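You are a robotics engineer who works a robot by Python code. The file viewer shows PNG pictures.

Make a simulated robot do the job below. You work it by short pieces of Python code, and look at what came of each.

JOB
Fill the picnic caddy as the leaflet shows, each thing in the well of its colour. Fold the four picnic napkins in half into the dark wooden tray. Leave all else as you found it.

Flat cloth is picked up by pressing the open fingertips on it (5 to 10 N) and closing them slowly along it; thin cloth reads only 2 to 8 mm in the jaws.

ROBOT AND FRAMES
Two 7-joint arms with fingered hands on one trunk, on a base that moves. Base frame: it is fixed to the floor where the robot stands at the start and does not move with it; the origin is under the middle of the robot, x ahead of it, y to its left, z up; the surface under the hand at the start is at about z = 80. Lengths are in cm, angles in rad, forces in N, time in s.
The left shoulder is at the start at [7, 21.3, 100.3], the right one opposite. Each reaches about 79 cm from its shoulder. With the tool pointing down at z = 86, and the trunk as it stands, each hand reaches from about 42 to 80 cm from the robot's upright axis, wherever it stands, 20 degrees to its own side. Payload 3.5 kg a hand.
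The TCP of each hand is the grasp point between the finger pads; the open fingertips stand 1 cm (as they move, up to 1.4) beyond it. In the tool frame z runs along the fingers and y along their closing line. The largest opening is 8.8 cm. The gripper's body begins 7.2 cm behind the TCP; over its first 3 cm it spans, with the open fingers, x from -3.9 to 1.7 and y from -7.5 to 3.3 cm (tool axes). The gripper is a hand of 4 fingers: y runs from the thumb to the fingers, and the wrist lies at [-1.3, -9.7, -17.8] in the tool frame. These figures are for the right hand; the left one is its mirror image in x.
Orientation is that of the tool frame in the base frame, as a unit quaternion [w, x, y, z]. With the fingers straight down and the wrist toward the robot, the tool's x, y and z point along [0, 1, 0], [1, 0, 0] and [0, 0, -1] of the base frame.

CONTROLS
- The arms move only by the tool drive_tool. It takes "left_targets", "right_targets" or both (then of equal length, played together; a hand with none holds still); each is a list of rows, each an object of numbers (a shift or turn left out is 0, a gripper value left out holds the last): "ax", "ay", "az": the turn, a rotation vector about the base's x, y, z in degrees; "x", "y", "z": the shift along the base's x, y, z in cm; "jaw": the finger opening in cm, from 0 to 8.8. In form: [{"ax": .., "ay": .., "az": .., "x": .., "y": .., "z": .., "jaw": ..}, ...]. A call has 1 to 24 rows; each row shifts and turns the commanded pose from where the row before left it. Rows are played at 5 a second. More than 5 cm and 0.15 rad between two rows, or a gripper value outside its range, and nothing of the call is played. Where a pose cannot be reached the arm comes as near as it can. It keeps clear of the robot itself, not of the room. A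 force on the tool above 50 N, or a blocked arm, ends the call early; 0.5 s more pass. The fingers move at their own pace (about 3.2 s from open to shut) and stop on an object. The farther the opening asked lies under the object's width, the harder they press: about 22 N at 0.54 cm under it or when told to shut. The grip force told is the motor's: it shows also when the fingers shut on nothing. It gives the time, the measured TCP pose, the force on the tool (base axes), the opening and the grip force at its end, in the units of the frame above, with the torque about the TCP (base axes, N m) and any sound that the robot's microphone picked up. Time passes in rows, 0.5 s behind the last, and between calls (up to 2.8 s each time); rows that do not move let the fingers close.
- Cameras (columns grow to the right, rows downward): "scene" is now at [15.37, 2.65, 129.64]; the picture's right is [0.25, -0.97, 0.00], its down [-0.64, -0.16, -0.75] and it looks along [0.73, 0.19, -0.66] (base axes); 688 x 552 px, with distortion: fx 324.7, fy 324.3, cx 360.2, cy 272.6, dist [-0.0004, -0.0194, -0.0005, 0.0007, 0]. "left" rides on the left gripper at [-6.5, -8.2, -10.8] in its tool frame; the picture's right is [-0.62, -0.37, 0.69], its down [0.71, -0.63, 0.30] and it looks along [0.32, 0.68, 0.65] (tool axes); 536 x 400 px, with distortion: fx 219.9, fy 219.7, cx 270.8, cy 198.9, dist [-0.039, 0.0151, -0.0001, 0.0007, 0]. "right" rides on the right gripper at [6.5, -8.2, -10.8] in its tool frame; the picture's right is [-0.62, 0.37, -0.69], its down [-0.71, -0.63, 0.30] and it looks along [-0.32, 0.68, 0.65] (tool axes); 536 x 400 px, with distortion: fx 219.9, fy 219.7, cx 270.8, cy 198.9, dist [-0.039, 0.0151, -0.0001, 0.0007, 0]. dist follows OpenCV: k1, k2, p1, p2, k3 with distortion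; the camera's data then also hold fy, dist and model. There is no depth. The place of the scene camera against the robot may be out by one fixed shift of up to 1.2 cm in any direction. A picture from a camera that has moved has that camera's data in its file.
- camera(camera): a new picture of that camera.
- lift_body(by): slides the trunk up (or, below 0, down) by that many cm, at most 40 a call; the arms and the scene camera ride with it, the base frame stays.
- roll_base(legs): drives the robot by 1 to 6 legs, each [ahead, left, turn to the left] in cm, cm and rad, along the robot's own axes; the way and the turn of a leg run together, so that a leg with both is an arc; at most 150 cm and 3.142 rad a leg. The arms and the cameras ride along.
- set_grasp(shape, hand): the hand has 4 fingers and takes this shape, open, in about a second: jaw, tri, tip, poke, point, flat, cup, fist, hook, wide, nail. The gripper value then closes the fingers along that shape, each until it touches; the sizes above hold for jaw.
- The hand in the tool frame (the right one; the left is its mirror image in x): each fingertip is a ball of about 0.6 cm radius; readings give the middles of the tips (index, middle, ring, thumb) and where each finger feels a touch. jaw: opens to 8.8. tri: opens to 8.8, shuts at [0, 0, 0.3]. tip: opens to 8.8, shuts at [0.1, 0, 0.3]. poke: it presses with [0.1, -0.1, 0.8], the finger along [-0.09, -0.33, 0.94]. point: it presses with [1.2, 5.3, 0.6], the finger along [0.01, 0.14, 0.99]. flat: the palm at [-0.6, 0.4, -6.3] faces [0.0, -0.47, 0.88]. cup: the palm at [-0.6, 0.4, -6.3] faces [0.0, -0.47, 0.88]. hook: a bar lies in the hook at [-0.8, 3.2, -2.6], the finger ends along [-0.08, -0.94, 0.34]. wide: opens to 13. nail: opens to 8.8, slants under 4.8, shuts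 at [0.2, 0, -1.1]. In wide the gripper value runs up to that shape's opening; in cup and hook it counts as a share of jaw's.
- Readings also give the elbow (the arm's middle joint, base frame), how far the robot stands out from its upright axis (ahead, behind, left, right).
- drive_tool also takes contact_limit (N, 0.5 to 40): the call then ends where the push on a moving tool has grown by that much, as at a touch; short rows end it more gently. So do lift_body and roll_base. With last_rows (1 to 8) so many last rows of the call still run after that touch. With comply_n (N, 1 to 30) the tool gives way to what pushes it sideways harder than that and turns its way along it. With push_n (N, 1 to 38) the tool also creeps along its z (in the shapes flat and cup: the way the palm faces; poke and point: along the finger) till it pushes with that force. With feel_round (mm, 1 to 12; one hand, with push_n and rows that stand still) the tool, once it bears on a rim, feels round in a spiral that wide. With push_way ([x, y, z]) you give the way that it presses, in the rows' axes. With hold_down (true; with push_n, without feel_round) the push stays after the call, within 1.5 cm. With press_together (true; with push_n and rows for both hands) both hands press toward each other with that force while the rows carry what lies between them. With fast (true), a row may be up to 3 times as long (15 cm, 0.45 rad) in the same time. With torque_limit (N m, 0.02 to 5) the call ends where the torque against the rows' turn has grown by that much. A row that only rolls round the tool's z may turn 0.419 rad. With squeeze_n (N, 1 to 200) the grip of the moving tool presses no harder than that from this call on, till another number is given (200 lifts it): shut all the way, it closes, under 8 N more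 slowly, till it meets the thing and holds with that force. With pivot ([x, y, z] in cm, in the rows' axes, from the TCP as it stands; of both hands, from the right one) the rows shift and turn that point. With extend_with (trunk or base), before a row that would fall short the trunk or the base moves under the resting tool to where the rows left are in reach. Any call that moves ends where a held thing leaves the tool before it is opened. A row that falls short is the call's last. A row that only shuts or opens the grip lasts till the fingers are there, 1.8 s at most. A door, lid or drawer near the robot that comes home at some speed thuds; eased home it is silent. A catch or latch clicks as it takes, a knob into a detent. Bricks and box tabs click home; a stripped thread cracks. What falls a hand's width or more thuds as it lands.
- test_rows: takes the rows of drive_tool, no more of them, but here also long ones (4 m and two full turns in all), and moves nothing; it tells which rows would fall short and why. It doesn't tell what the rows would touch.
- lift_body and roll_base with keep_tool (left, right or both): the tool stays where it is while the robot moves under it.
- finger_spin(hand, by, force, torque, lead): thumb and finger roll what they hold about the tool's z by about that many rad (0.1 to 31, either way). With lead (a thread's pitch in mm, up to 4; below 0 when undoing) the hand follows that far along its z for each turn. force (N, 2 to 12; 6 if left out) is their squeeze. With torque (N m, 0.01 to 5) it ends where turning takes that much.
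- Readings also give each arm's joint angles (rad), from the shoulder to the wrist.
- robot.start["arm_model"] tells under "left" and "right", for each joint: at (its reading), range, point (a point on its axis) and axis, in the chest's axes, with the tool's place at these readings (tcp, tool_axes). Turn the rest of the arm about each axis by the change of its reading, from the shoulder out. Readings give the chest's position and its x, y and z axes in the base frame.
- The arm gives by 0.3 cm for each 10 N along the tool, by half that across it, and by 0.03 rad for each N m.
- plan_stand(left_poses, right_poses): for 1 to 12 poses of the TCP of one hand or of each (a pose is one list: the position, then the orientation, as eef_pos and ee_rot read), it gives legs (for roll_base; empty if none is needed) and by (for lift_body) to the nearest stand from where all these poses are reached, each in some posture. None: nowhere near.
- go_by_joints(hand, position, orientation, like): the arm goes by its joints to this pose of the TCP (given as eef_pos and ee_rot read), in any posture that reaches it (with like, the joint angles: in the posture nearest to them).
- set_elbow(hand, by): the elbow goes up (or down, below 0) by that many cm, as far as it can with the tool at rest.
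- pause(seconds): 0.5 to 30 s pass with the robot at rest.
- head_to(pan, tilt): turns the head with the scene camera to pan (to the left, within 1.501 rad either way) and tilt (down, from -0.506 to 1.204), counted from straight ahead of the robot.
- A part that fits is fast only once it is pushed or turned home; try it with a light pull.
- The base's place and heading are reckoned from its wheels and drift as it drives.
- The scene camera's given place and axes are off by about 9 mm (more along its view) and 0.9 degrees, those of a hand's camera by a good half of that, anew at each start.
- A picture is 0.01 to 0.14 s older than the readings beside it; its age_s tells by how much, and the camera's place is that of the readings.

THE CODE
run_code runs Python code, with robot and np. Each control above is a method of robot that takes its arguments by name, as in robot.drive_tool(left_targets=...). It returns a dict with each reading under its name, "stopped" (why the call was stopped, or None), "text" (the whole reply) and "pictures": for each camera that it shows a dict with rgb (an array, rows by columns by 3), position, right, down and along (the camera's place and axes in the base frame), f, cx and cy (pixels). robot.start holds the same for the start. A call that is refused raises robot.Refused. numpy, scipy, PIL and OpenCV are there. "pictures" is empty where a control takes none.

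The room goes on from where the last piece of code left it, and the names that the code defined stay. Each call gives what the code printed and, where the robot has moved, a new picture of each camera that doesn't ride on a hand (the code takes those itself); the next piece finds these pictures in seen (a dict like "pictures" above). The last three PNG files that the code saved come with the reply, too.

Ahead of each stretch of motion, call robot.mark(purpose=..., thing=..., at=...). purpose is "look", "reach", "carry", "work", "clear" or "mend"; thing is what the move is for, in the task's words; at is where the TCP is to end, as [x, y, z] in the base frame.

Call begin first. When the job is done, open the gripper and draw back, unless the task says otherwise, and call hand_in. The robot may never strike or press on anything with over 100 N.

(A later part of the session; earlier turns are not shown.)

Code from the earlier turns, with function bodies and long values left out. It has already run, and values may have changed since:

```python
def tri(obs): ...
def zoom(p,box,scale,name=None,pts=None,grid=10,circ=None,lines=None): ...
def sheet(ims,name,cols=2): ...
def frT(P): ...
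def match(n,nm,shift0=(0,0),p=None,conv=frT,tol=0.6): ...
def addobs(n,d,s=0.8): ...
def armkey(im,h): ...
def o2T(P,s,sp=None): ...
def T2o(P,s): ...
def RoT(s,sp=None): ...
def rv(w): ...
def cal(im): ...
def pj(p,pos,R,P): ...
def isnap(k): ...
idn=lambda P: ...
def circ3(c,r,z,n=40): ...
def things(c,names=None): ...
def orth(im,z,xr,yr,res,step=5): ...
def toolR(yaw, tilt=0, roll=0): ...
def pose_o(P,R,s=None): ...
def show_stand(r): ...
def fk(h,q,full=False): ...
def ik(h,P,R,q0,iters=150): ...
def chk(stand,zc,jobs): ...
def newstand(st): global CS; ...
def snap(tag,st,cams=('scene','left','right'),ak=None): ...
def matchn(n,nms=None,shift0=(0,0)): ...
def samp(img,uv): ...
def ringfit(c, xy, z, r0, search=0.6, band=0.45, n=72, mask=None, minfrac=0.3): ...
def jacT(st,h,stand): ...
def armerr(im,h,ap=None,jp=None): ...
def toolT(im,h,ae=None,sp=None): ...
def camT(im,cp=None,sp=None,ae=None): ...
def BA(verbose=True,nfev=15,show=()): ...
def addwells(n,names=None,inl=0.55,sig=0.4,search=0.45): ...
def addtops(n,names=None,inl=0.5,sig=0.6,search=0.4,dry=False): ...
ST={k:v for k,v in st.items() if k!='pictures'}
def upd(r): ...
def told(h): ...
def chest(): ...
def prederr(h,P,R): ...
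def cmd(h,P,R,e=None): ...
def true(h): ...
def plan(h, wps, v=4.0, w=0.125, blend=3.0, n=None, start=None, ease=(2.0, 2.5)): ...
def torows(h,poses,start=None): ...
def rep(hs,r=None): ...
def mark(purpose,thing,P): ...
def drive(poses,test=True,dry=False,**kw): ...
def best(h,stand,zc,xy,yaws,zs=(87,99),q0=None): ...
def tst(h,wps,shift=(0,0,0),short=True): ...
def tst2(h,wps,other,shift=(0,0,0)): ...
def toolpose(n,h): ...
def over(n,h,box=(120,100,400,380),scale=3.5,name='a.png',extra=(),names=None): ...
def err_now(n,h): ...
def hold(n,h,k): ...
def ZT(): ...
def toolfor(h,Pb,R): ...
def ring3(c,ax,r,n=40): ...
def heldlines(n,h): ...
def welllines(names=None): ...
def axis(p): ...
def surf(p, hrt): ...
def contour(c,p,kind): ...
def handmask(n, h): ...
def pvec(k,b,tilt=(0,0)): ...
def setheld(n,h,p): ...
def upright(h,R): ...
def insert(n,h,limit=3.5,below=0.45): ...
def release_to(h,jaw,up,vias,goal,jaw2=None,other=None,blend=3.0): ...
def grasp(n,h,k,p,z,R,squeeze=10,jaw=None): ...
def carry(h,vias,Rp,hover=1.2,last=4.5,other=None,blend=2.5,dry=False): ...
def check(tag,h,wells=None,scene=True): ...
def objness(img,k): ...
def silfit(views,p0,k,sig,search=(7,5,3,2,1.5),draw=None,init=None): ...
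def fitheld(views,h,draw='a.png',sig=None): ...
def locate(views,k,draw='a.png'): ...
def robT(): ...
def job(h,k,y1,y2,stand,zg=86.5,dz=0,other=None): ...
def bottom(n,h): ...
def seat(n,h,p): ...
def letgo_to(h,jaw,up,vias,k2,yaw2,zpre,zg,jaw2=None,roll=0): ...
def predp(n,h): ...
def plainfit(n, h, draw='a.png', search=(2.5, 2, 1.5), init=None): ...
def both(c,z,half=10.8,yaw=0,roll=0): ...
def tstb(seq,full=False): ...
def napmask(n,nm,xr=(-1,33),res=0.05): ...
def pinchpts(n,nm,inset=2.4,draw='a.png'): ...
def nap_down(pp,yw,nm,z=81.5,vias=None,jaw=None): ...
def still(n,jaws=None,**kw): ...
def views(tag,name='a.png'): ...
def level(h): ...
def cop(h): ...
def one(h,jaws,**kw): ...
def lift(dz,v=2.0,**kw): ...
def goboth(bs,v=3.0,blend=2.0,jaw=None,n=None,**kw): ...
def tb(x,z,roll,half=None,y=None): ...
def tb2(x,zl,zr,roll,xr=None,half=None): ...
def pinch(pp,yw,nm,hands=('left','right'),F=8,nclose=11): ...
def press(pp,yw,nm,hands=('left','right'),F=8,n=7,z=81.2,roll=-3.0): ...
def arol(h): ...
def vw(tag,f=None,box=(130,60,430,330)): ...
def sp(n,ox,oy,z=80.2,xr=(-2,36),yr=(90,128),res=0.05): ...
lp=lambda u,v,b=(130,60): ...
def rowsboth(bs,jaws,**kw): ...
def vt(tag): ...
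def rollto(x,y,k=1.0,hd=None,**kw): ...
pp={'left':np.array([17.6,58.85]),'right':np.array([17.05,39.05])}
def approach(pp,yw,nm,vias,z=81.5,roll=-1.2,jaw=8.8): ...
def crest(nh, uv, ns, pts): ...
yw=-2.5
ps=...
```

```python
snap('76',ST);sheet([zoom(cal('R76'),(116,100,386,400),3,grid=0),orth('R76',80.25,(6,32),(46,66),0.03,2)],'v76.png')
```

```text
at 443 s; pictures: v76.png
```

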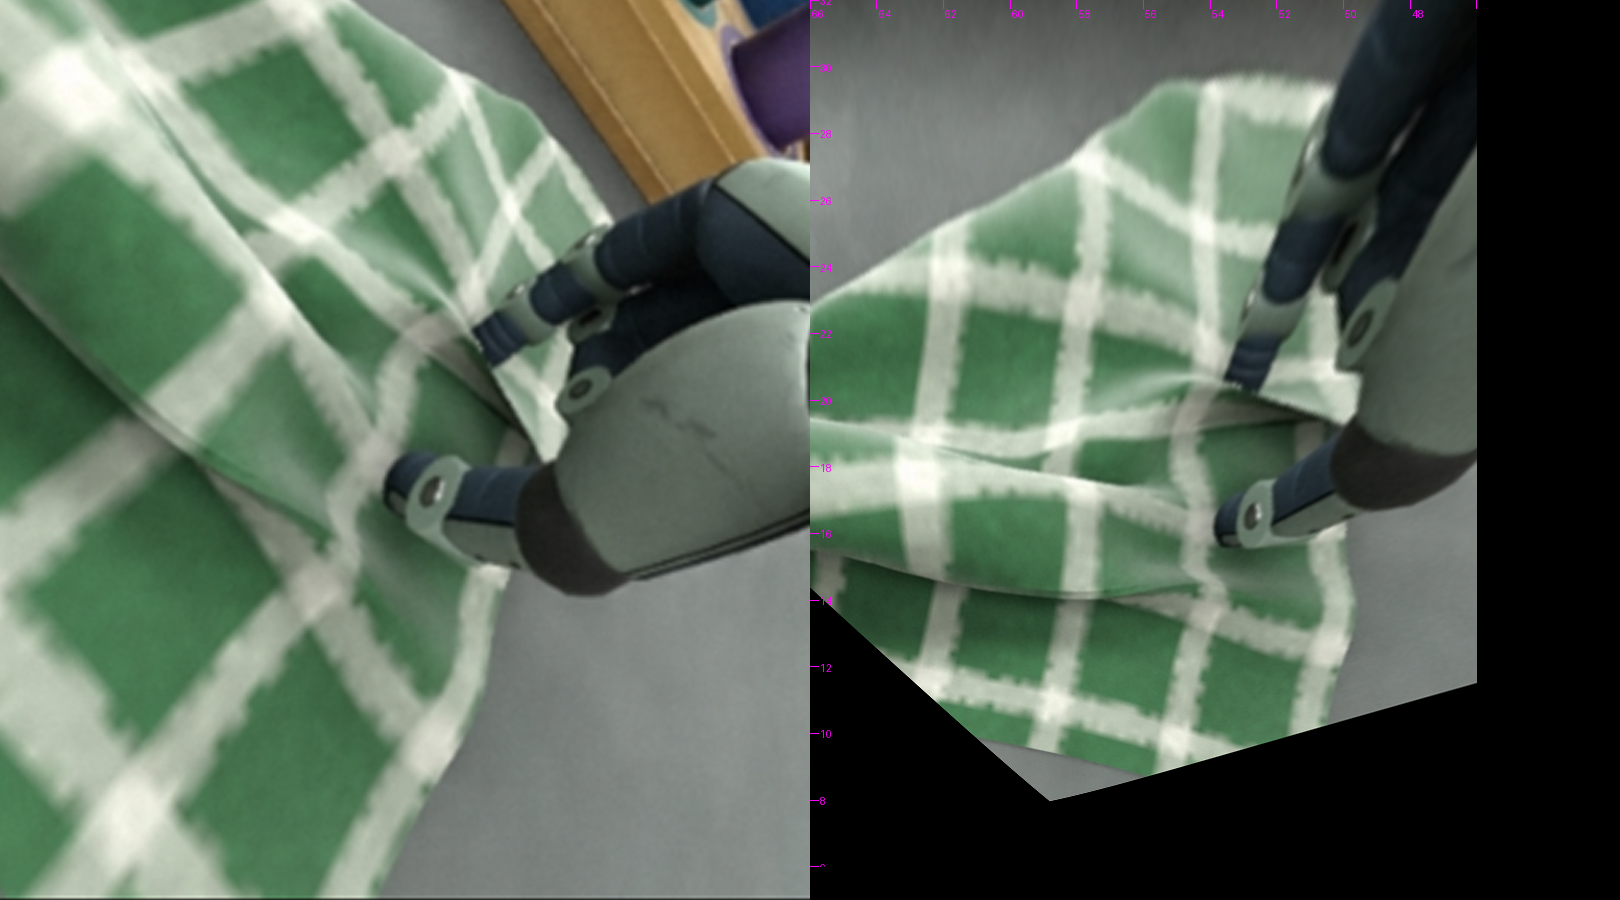

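```python
mark('work','green napkin',[17.85,53.3,81])
r=one('right',[0,0,0],squeeze_n=7)
vw('77',box=(150,100,420,400));orth('R77',80.25,(6,32),(46,66),0.03,2).save('o77.png')
```

```text
right t 444.0 true [17.96 53.27 80.93] yaw -2.7 z [-0.  0. -1.] F [2.58 0.12 3.6 ] w 1.8 g 6.8 stop None
[[0.18, 1.25, 0.2], [-0.67, -0.21, -4.9], [-2.06, -0.41, -5.4], [0.06, -0.78, -0.02]] (-3.6, 2.22) []
at 444 s; pictures: scene, v77.png, o77.png
```

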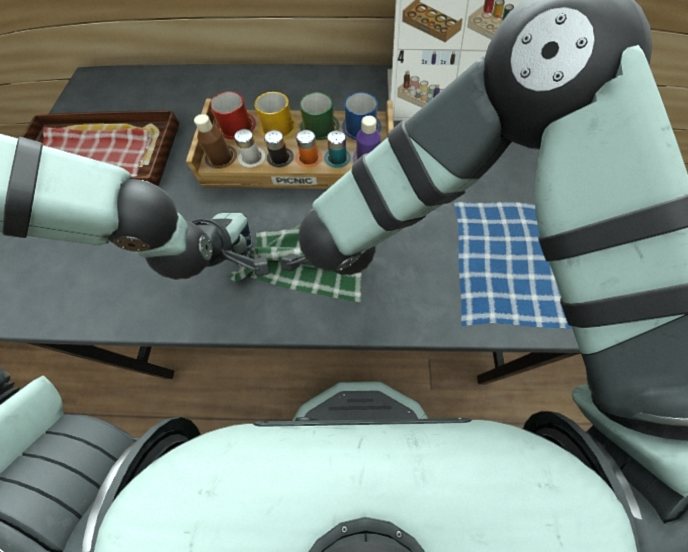

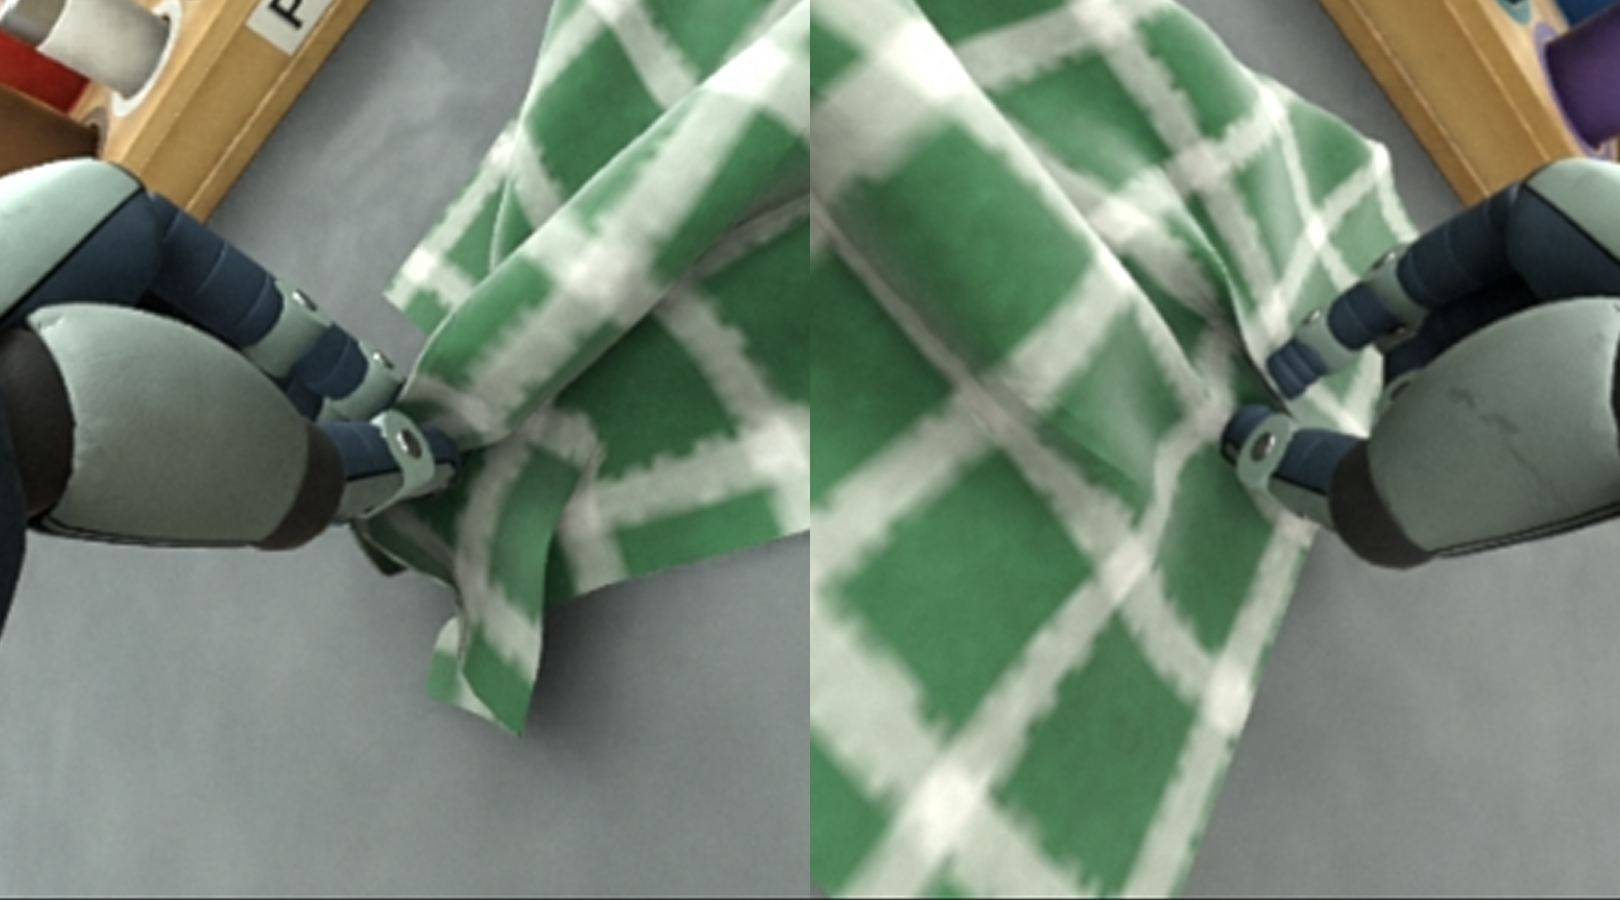

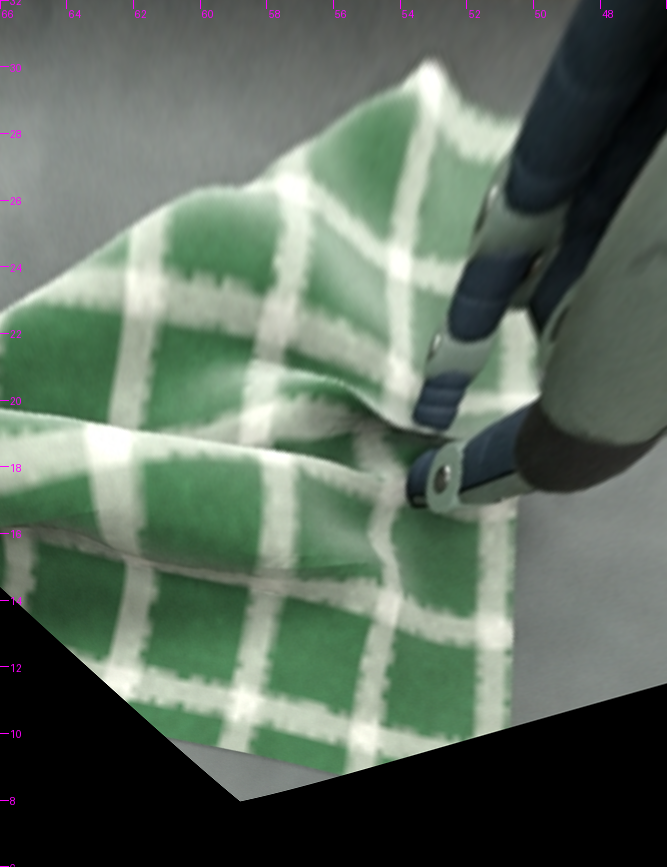

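```python
r=one('right',[0,0,0,0,0],squeeze_n=12)
snap('78',ST);sheet([zoom(cal('R78'),(216,170,336,290),7,grid=0),zoom(cal('R77'),(216,170,336,290),7,grid=0)],'v78.png')
```

```text
right t 445.4 true [17.95 53.31 80.93] yaw -2.7 z [-0.    0.01 -1.  ] F [ 2.98 -0.08  5.1 ] w 1.26 g 11.9 stop None
[[0.12, 0.88, 0.16], [-0.67, -0.21, -4.9], [-2.19, -0.33, -5.54], [0.16, -0.37, -0.01]] (-5.1, 0.88) []
at 445 s; pictures: scene, v78.png
```

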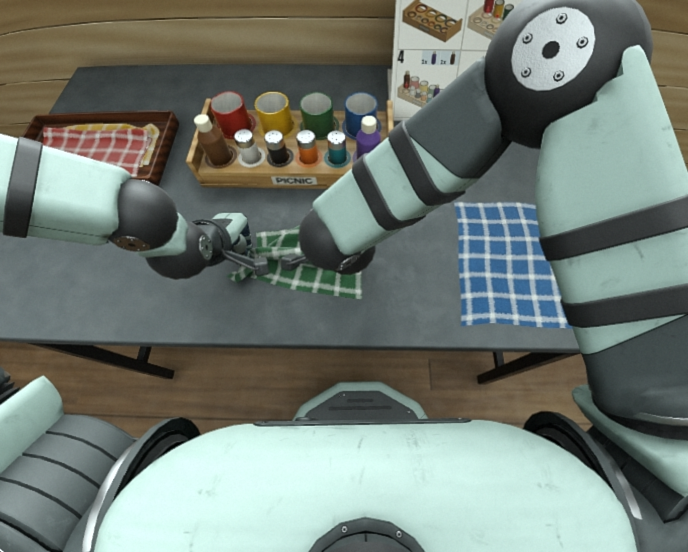

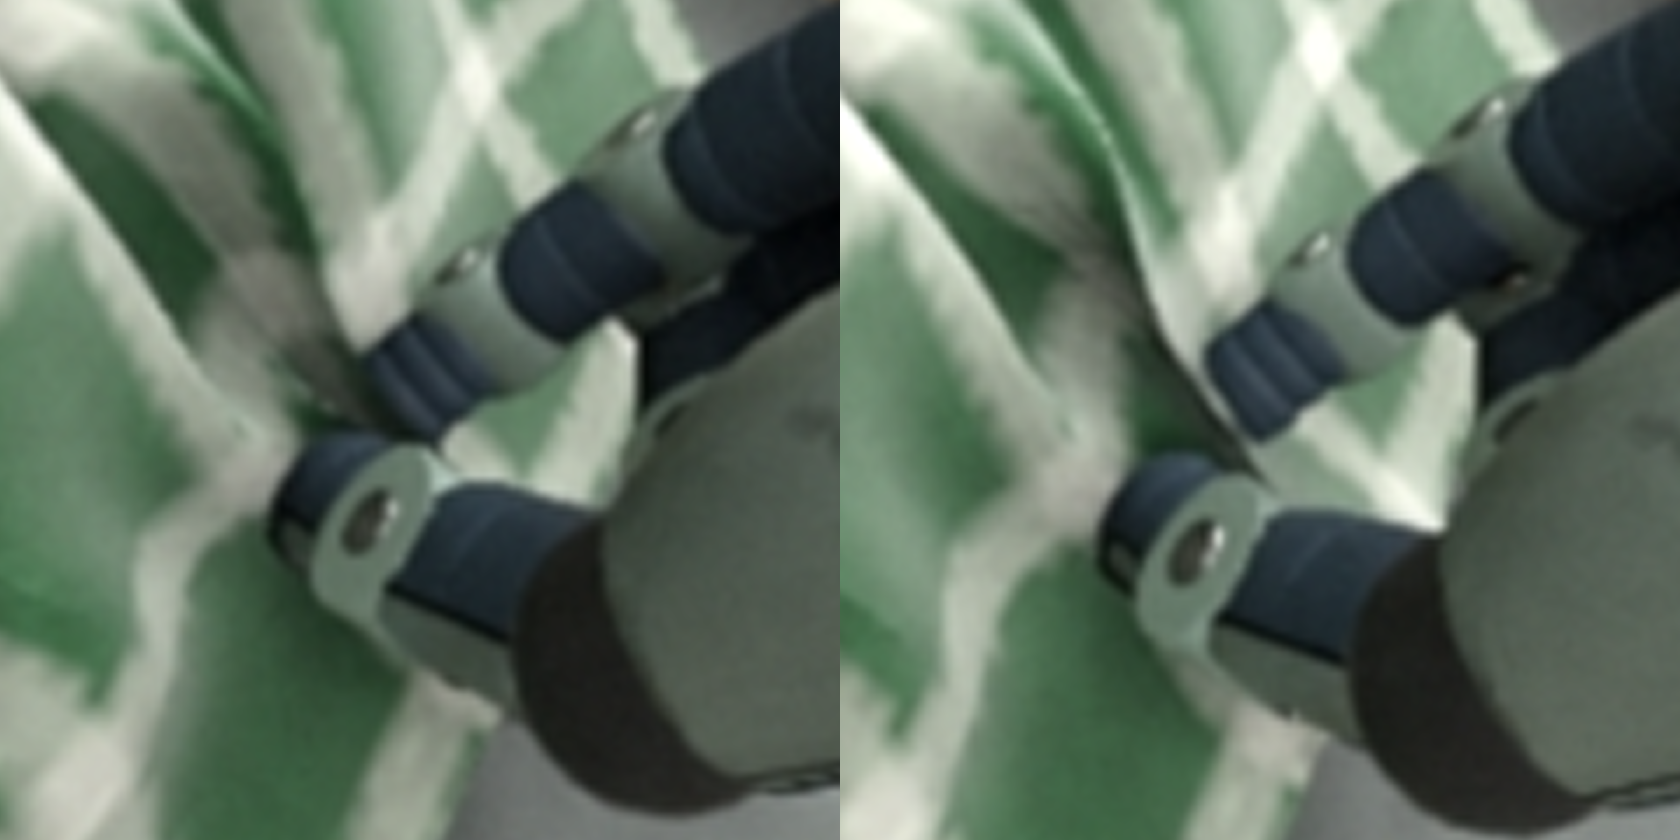

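```python
mark('carry','green napkin',[17,71,88])
Wl=[cmd('left',[16.8,71.2,88.0],toolR(0))+(None,)];Wr=[cmd('right',[17.9,53.3,83],toolR(-2))+(None,),cmd('right',[17.0,53.0,88],toolR(0))+(None,)]
r=drive({'left':plan('left',Wl,n=9),'right':plan('right',Wr,n=9,blend=1.5)})
snap('79',ST);sheet([zoom(cal(n+'79'),(0,0,536,400),1.7,grid=0) for n in('L','R')],'v79.png')
```

```text
left t 447.6 true [16.82 71.29 87.96] yaw -0.3 z [ 0. -0. -1.] F [ 0.28 -0.03  0.1 ] w 0.0 g 12.4 stop None
right t 447.6 true [16.82 53.   87.8 ] yaw 0.0 z [-0.01 -0.01 -1.  ] F [ 0.2 -0.1 -0.4] w 1.12 g 12.1 stop None
at 448 s; pictures: scene, v79.png
```

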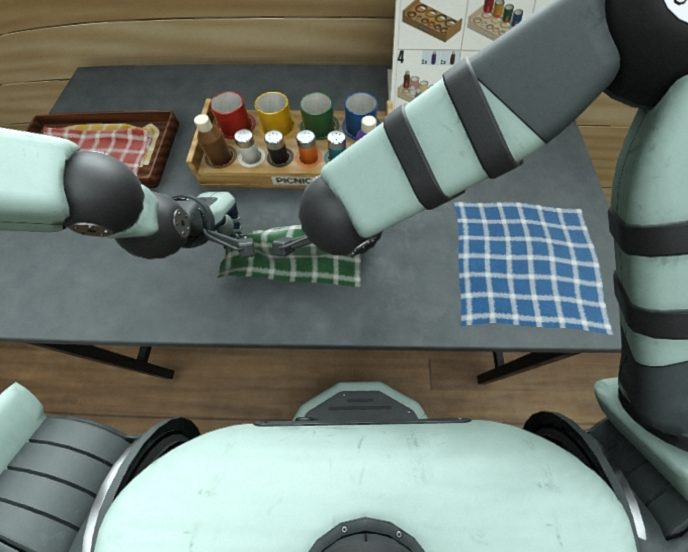

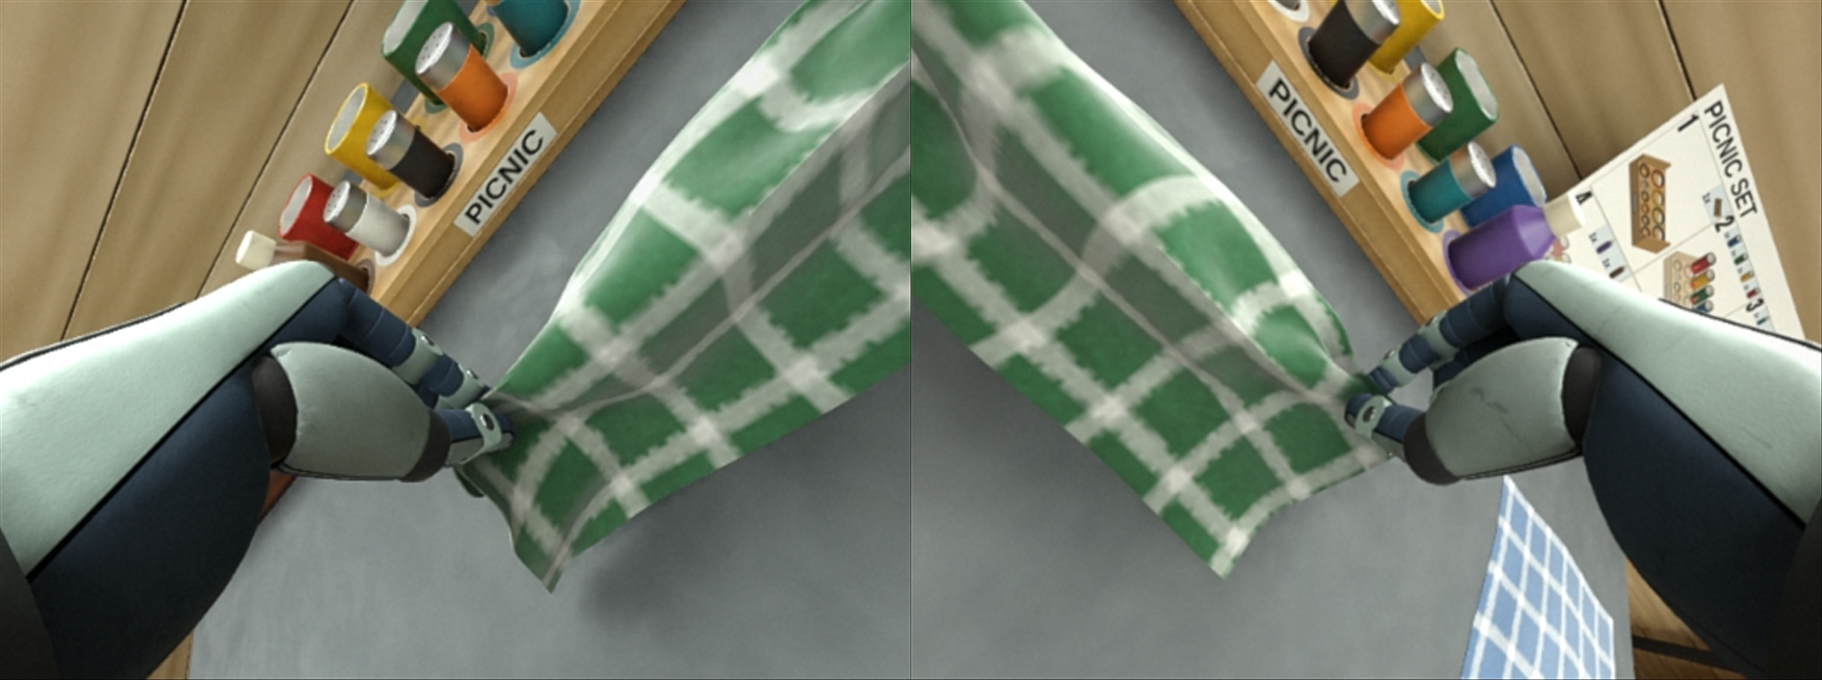

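```python
YT=109.9;HF=9.5
for s in[(-24.3,98.5),(-24.3,103),(-24.3,109)]:
    print(s,tstb([(tb(24,95,0),s),(tb(34,89.3,-2),s),(tb(47.3,83.2,-10),s)]))
```

```text
(-24.3, 98.5) every row is in reach
(-24.3, 103) every row is in reach
(-24.3, 109) every row is in reach
at 448 s; pictures: scene
```

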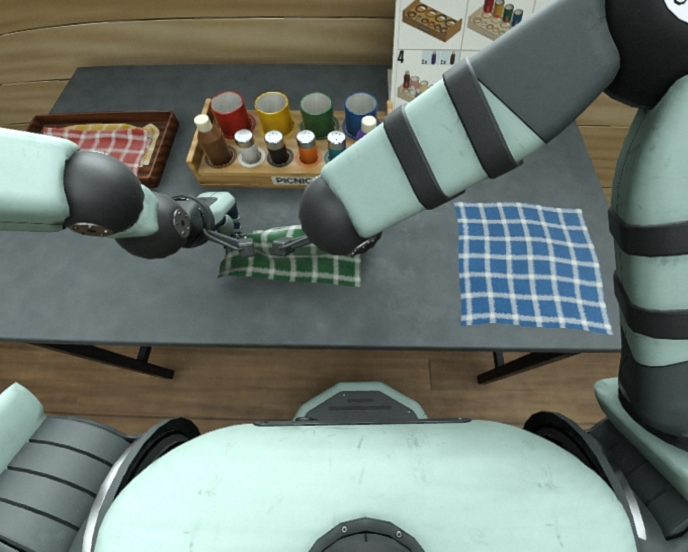

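```python
mark('carry','green napkin',[21,69,95.5])
r=goboth([both((18,61),93,9.4),both((21,59.5),95.5,9.5)],v=2.5,blend=2)
snap('80',ST);sheet([zoom(cal(n+'80'),(0,0,536,400),1.7,grid=0) for n in('L','R')],'v80.png');zoom(cal('S80'),(200,120,400,300),4,'s80.png',grid=0)
```

```text
left t 449.5 true [20.92 68.86 95.56] yaw 0.2 z [-0.01  0.   -1.  ] F [ 0.28 -0.03 -0.2 ] w 0.0 g 11.6 stop None
right t 449.5 true [21.01 50.01 95.5 ] yaw -0.1 z [-0.  0. -1.] F [ 0.2 -0.1 -0.4] w 1.12 g 12.2 stop None
at 451 s; pictures: scene, v80.png, s80.png
```

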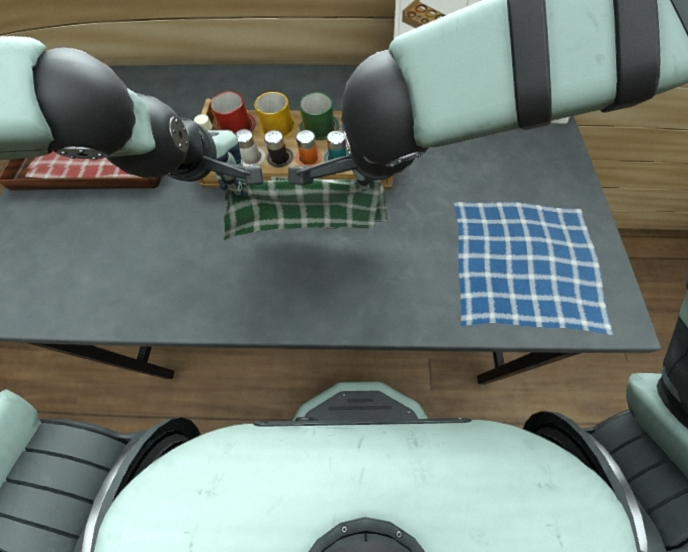

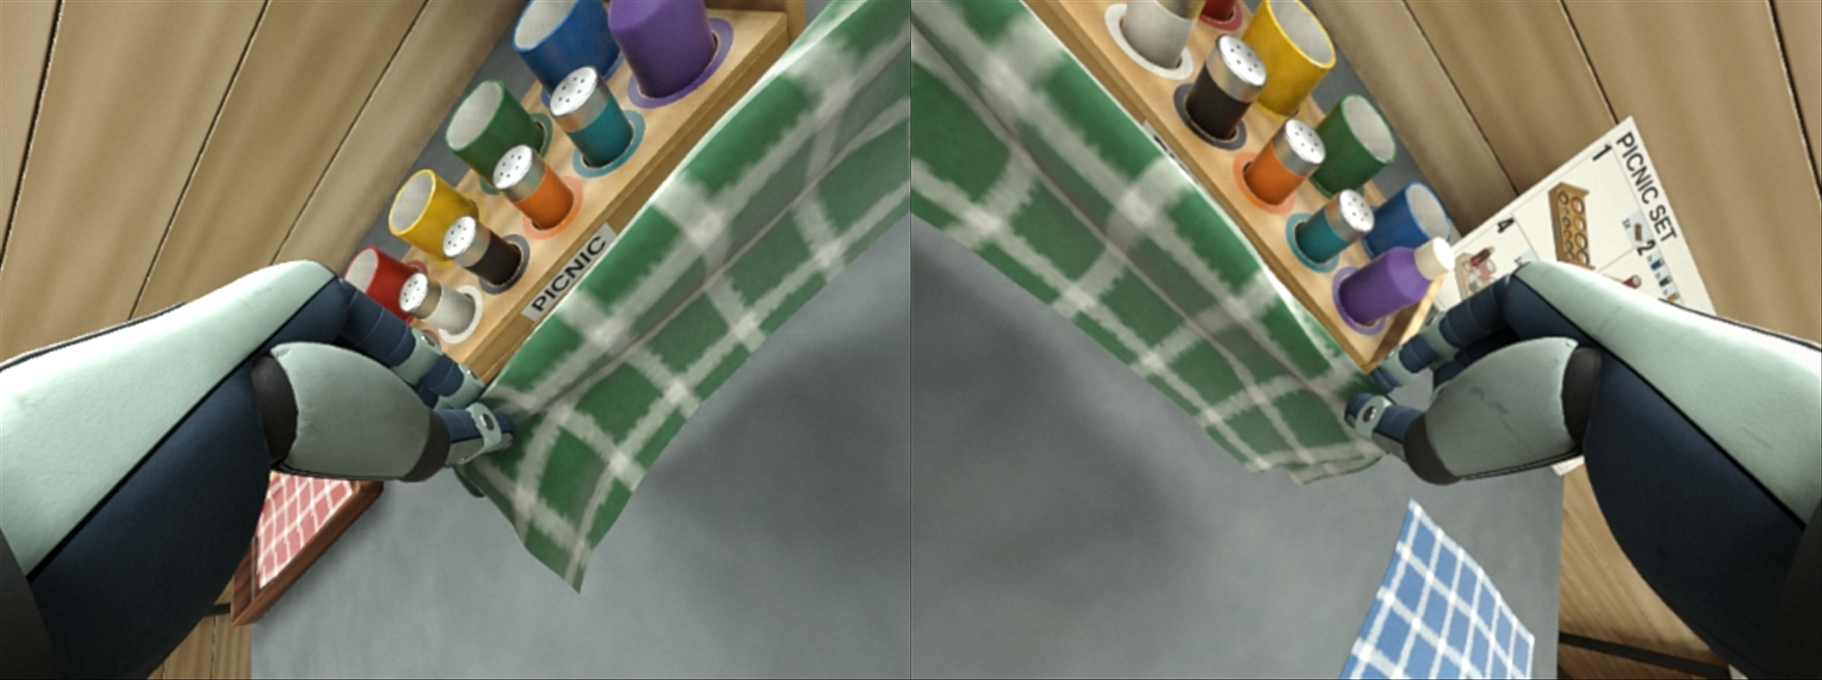

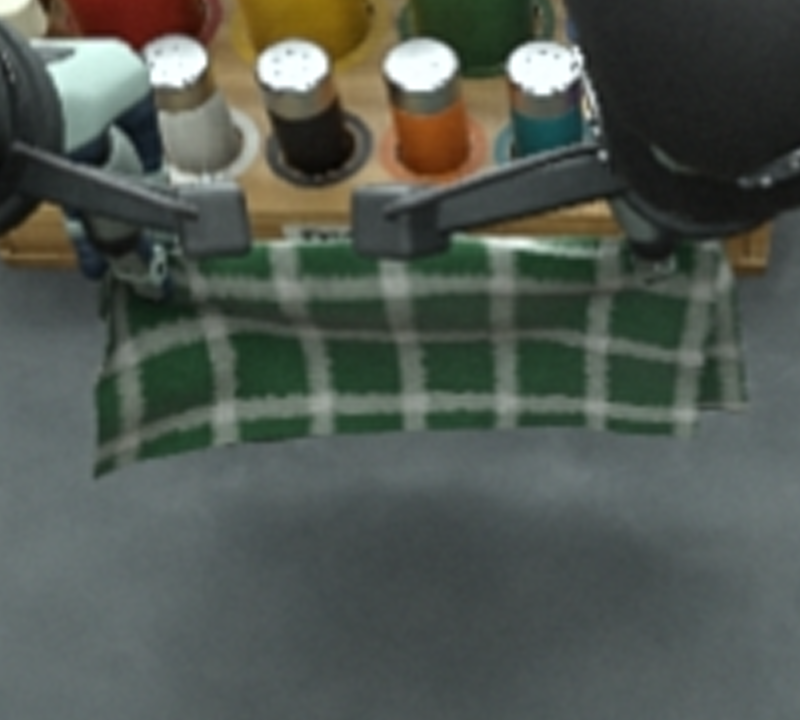

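```python
mark('carry','green napkin',[21,119.5,95.5])
r=rollto(-24.3,101.8,1.0)
snap('81',ST);addwells('S81');BA(False);print(robT());rep(['left','right'])
orth('S81',83,(28,58),(70,130),0.05).save('o81.png')
```

```text
[0.9209496033669669, 50.85437860879011, 0.0]
None (array([-24.58, 100.62,   0.  ]), np.float64(0.013869575782232893))
S81 [('brown', [-0.1, -0.26], np.float64(0.56)), ('white', [-0.11, -0.23], np.float64(0.62)), ('black', [-0.08, -0.23], np.float64(0.81)), ('teal', [-0.05, -0.21], np.float64(0.62))]
BA chi2 178/3455 table 80.01 plate 84.57 {}
(array([-24.42, 101.  ,   0.  ]), np.float64(0.011510806000992382))
left t 454.0 true [ 21.5  118.98  95.56] yaw 0.2 z [-0.01  0.01 -1.  ] F [ 0.18 -0.24  0.  ] w 0.0 g 11.4 stop None
right t 454.0 true [ 21.58 100.06  95.52] yaw -0.1 z [-0.  0. -1.] F [ 0.25 -0.32 -0.3 ] w 1.12 g 12.2 stop None
at 455 s; pictures: scene, o81.png
```

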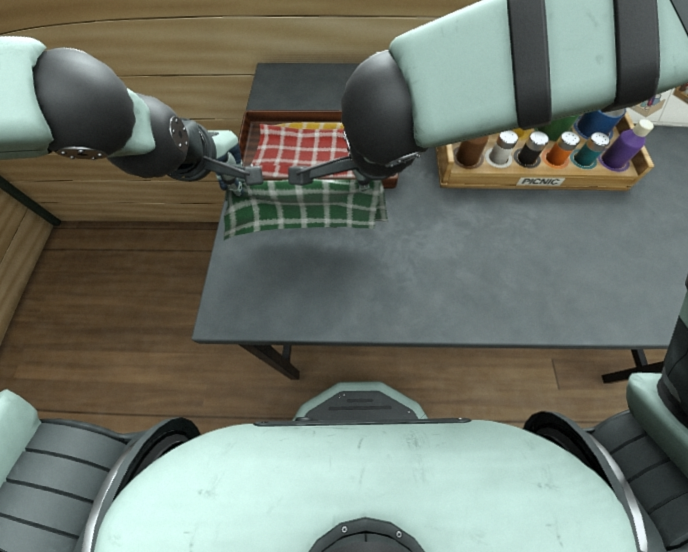

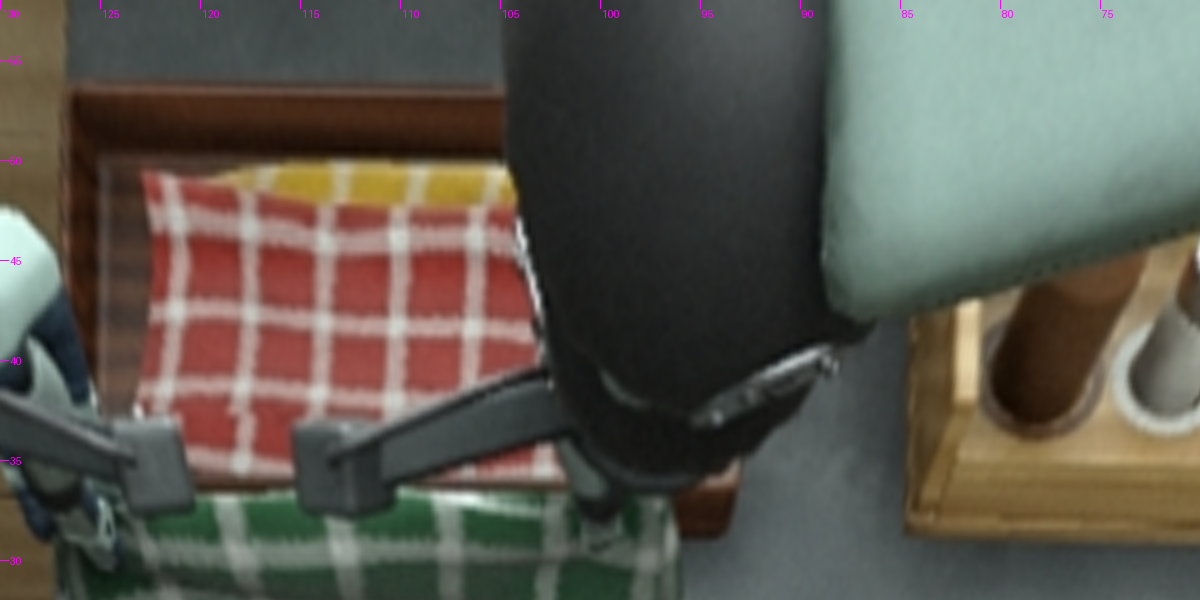

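```python
YT=110.4;HF=9.5
mark('carry','green napkin',[47.3,YT+HF,83.3])
r=goboth([tb(25,91.0,0),tb(27.5,89.8,0),tb(34,88.8,-2),tb(40,87.4,-6),tb(45,85.5,-9),tb(47.3,83.3,-10)],v=2.0,blend=2.0)
vt('82')
```

```text
left t 459.5 true [ 47.43 120.01  83.28] yaw -0.7 z [ 0.18 -0.01 -0.98] F [-0.35 -0.53  0.4 ] w 0.0 g 11.9 stop None
right t 459.5 true [ 47.16 101.02  83.26] yaw -0.7 z [ 0.18 -0.   -0.98] F [0.19 0.4  0.  ] w 1.12 g 12.0 stop None
at 460 s; pictures: scene, v82.png, o82.png
```

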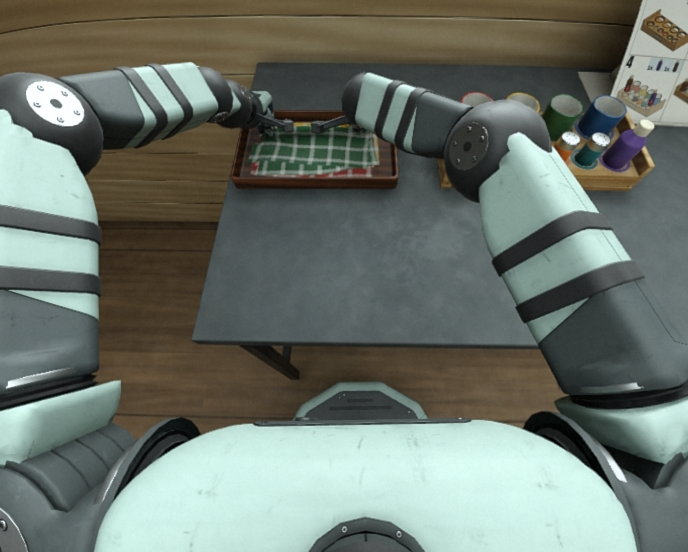

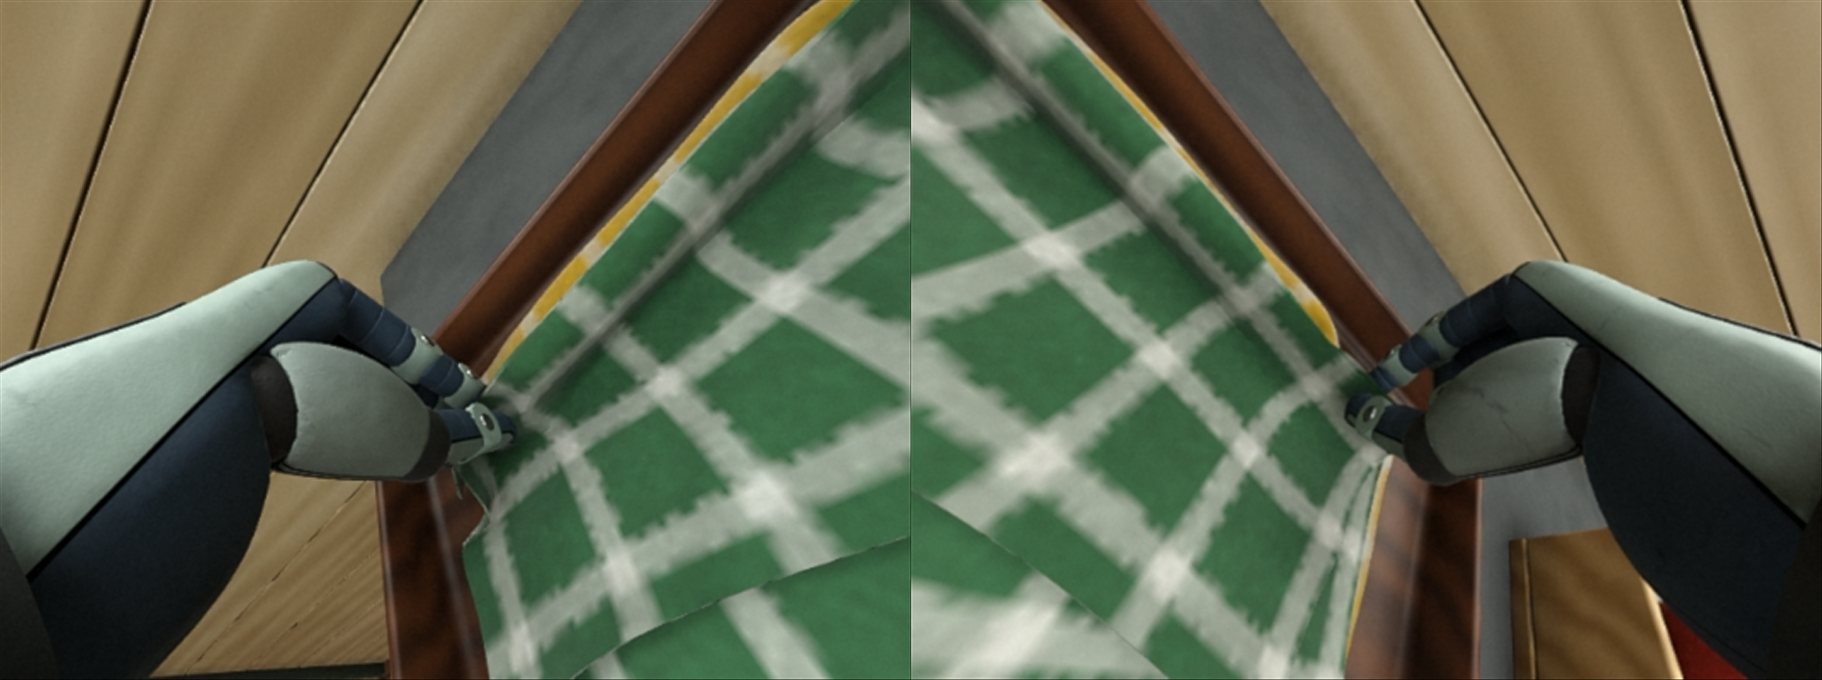

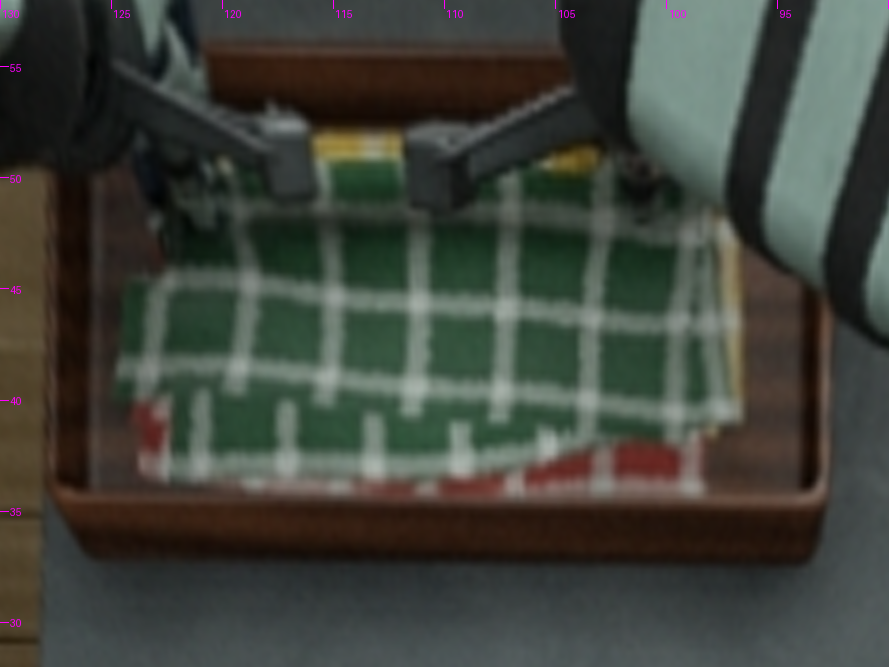

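```python
q=lambda u,v,o=0:((u-o)/1.7,v/1.7)
for nm,l,r_ in[('6th c4',(783,291),(1047,249)),('6th c3',(665,383),(925,135)),('7th c3',(765,500),None)]:
    if r_: print(nm,tri([(cal('L82'),*q(*l)),(cal('R82'),*q(*r_,911))]))
sheet([orth('L82',82,(36,54),(102,127),0.03,2),orth('R82',82,(36,54),(95,120),0.03,2)],'o82b.png');print(cal('L82')['position'],cal('R82')['position'],cal('S82')['position'])
```

```text
6th c4 (array([ 44.4 , 111.22,  81.22]), [np.float64(0.015684991513283463), np.float64(0.01568499151326861)])
6th c3 (array([ 45.04, 115.  ,  80.54]), [np.float64(0.03227188906927192), np.float64(0.03227188906927237)])
[ 38.3  114.3   92.05] [ 37.49 107.47  91.7 ] [-11.33 101.21 134.2 ]
at 460 s; pictures: o82b.png
```

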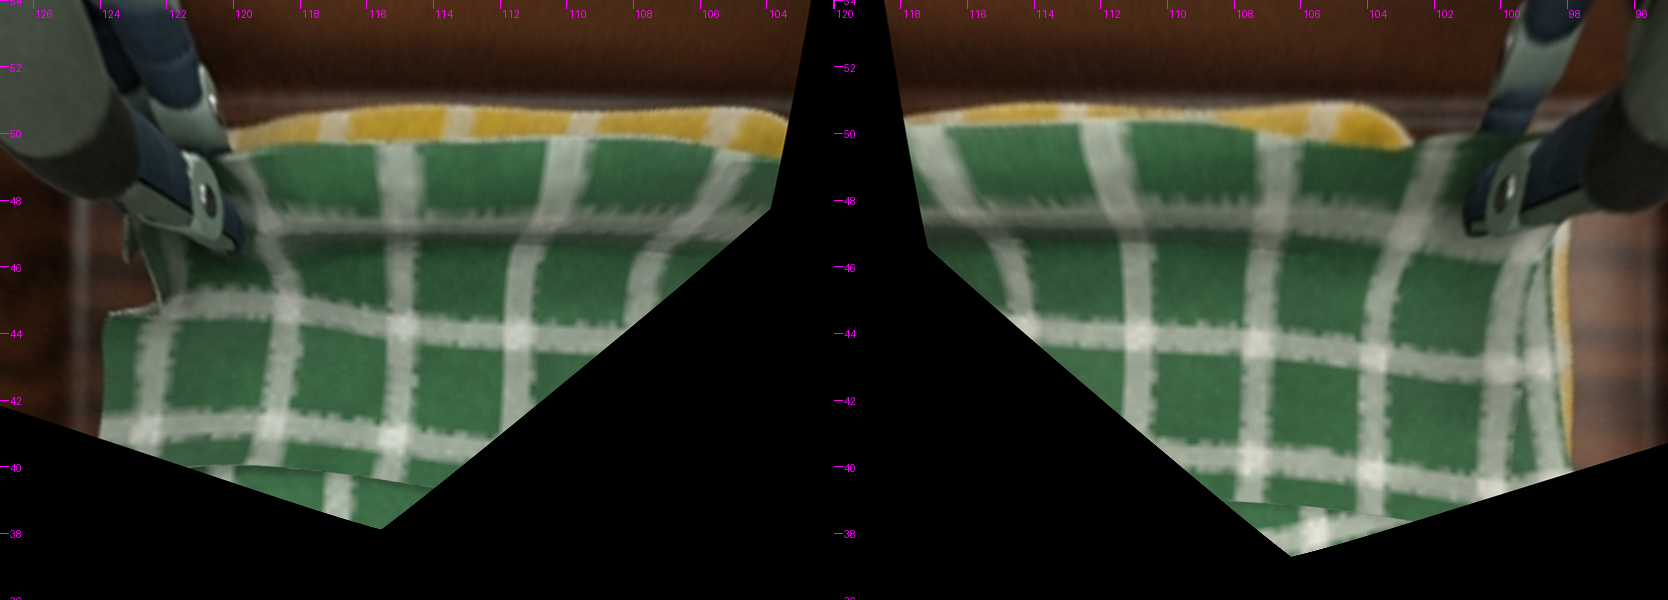

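```python
mark('work','green napkin',[44.9,119.6,83])
g=cmd('left',[44.9,119.5,83.0],toolR(-0.7,0,-10))
r=drive({'left':plan('left',[g+(None,)],n=6)})
vt('83')
```

```text
left t 461.1 true [ 44.91 119.49  83.  ] yaw -0.8 z [ 0.18  0.   -0.98] F [ 0.12 -0.16  0.9 ] w 0.0 g 11.5 stop None
at 461 s; pictures: scene, v83.png, o83.png
```

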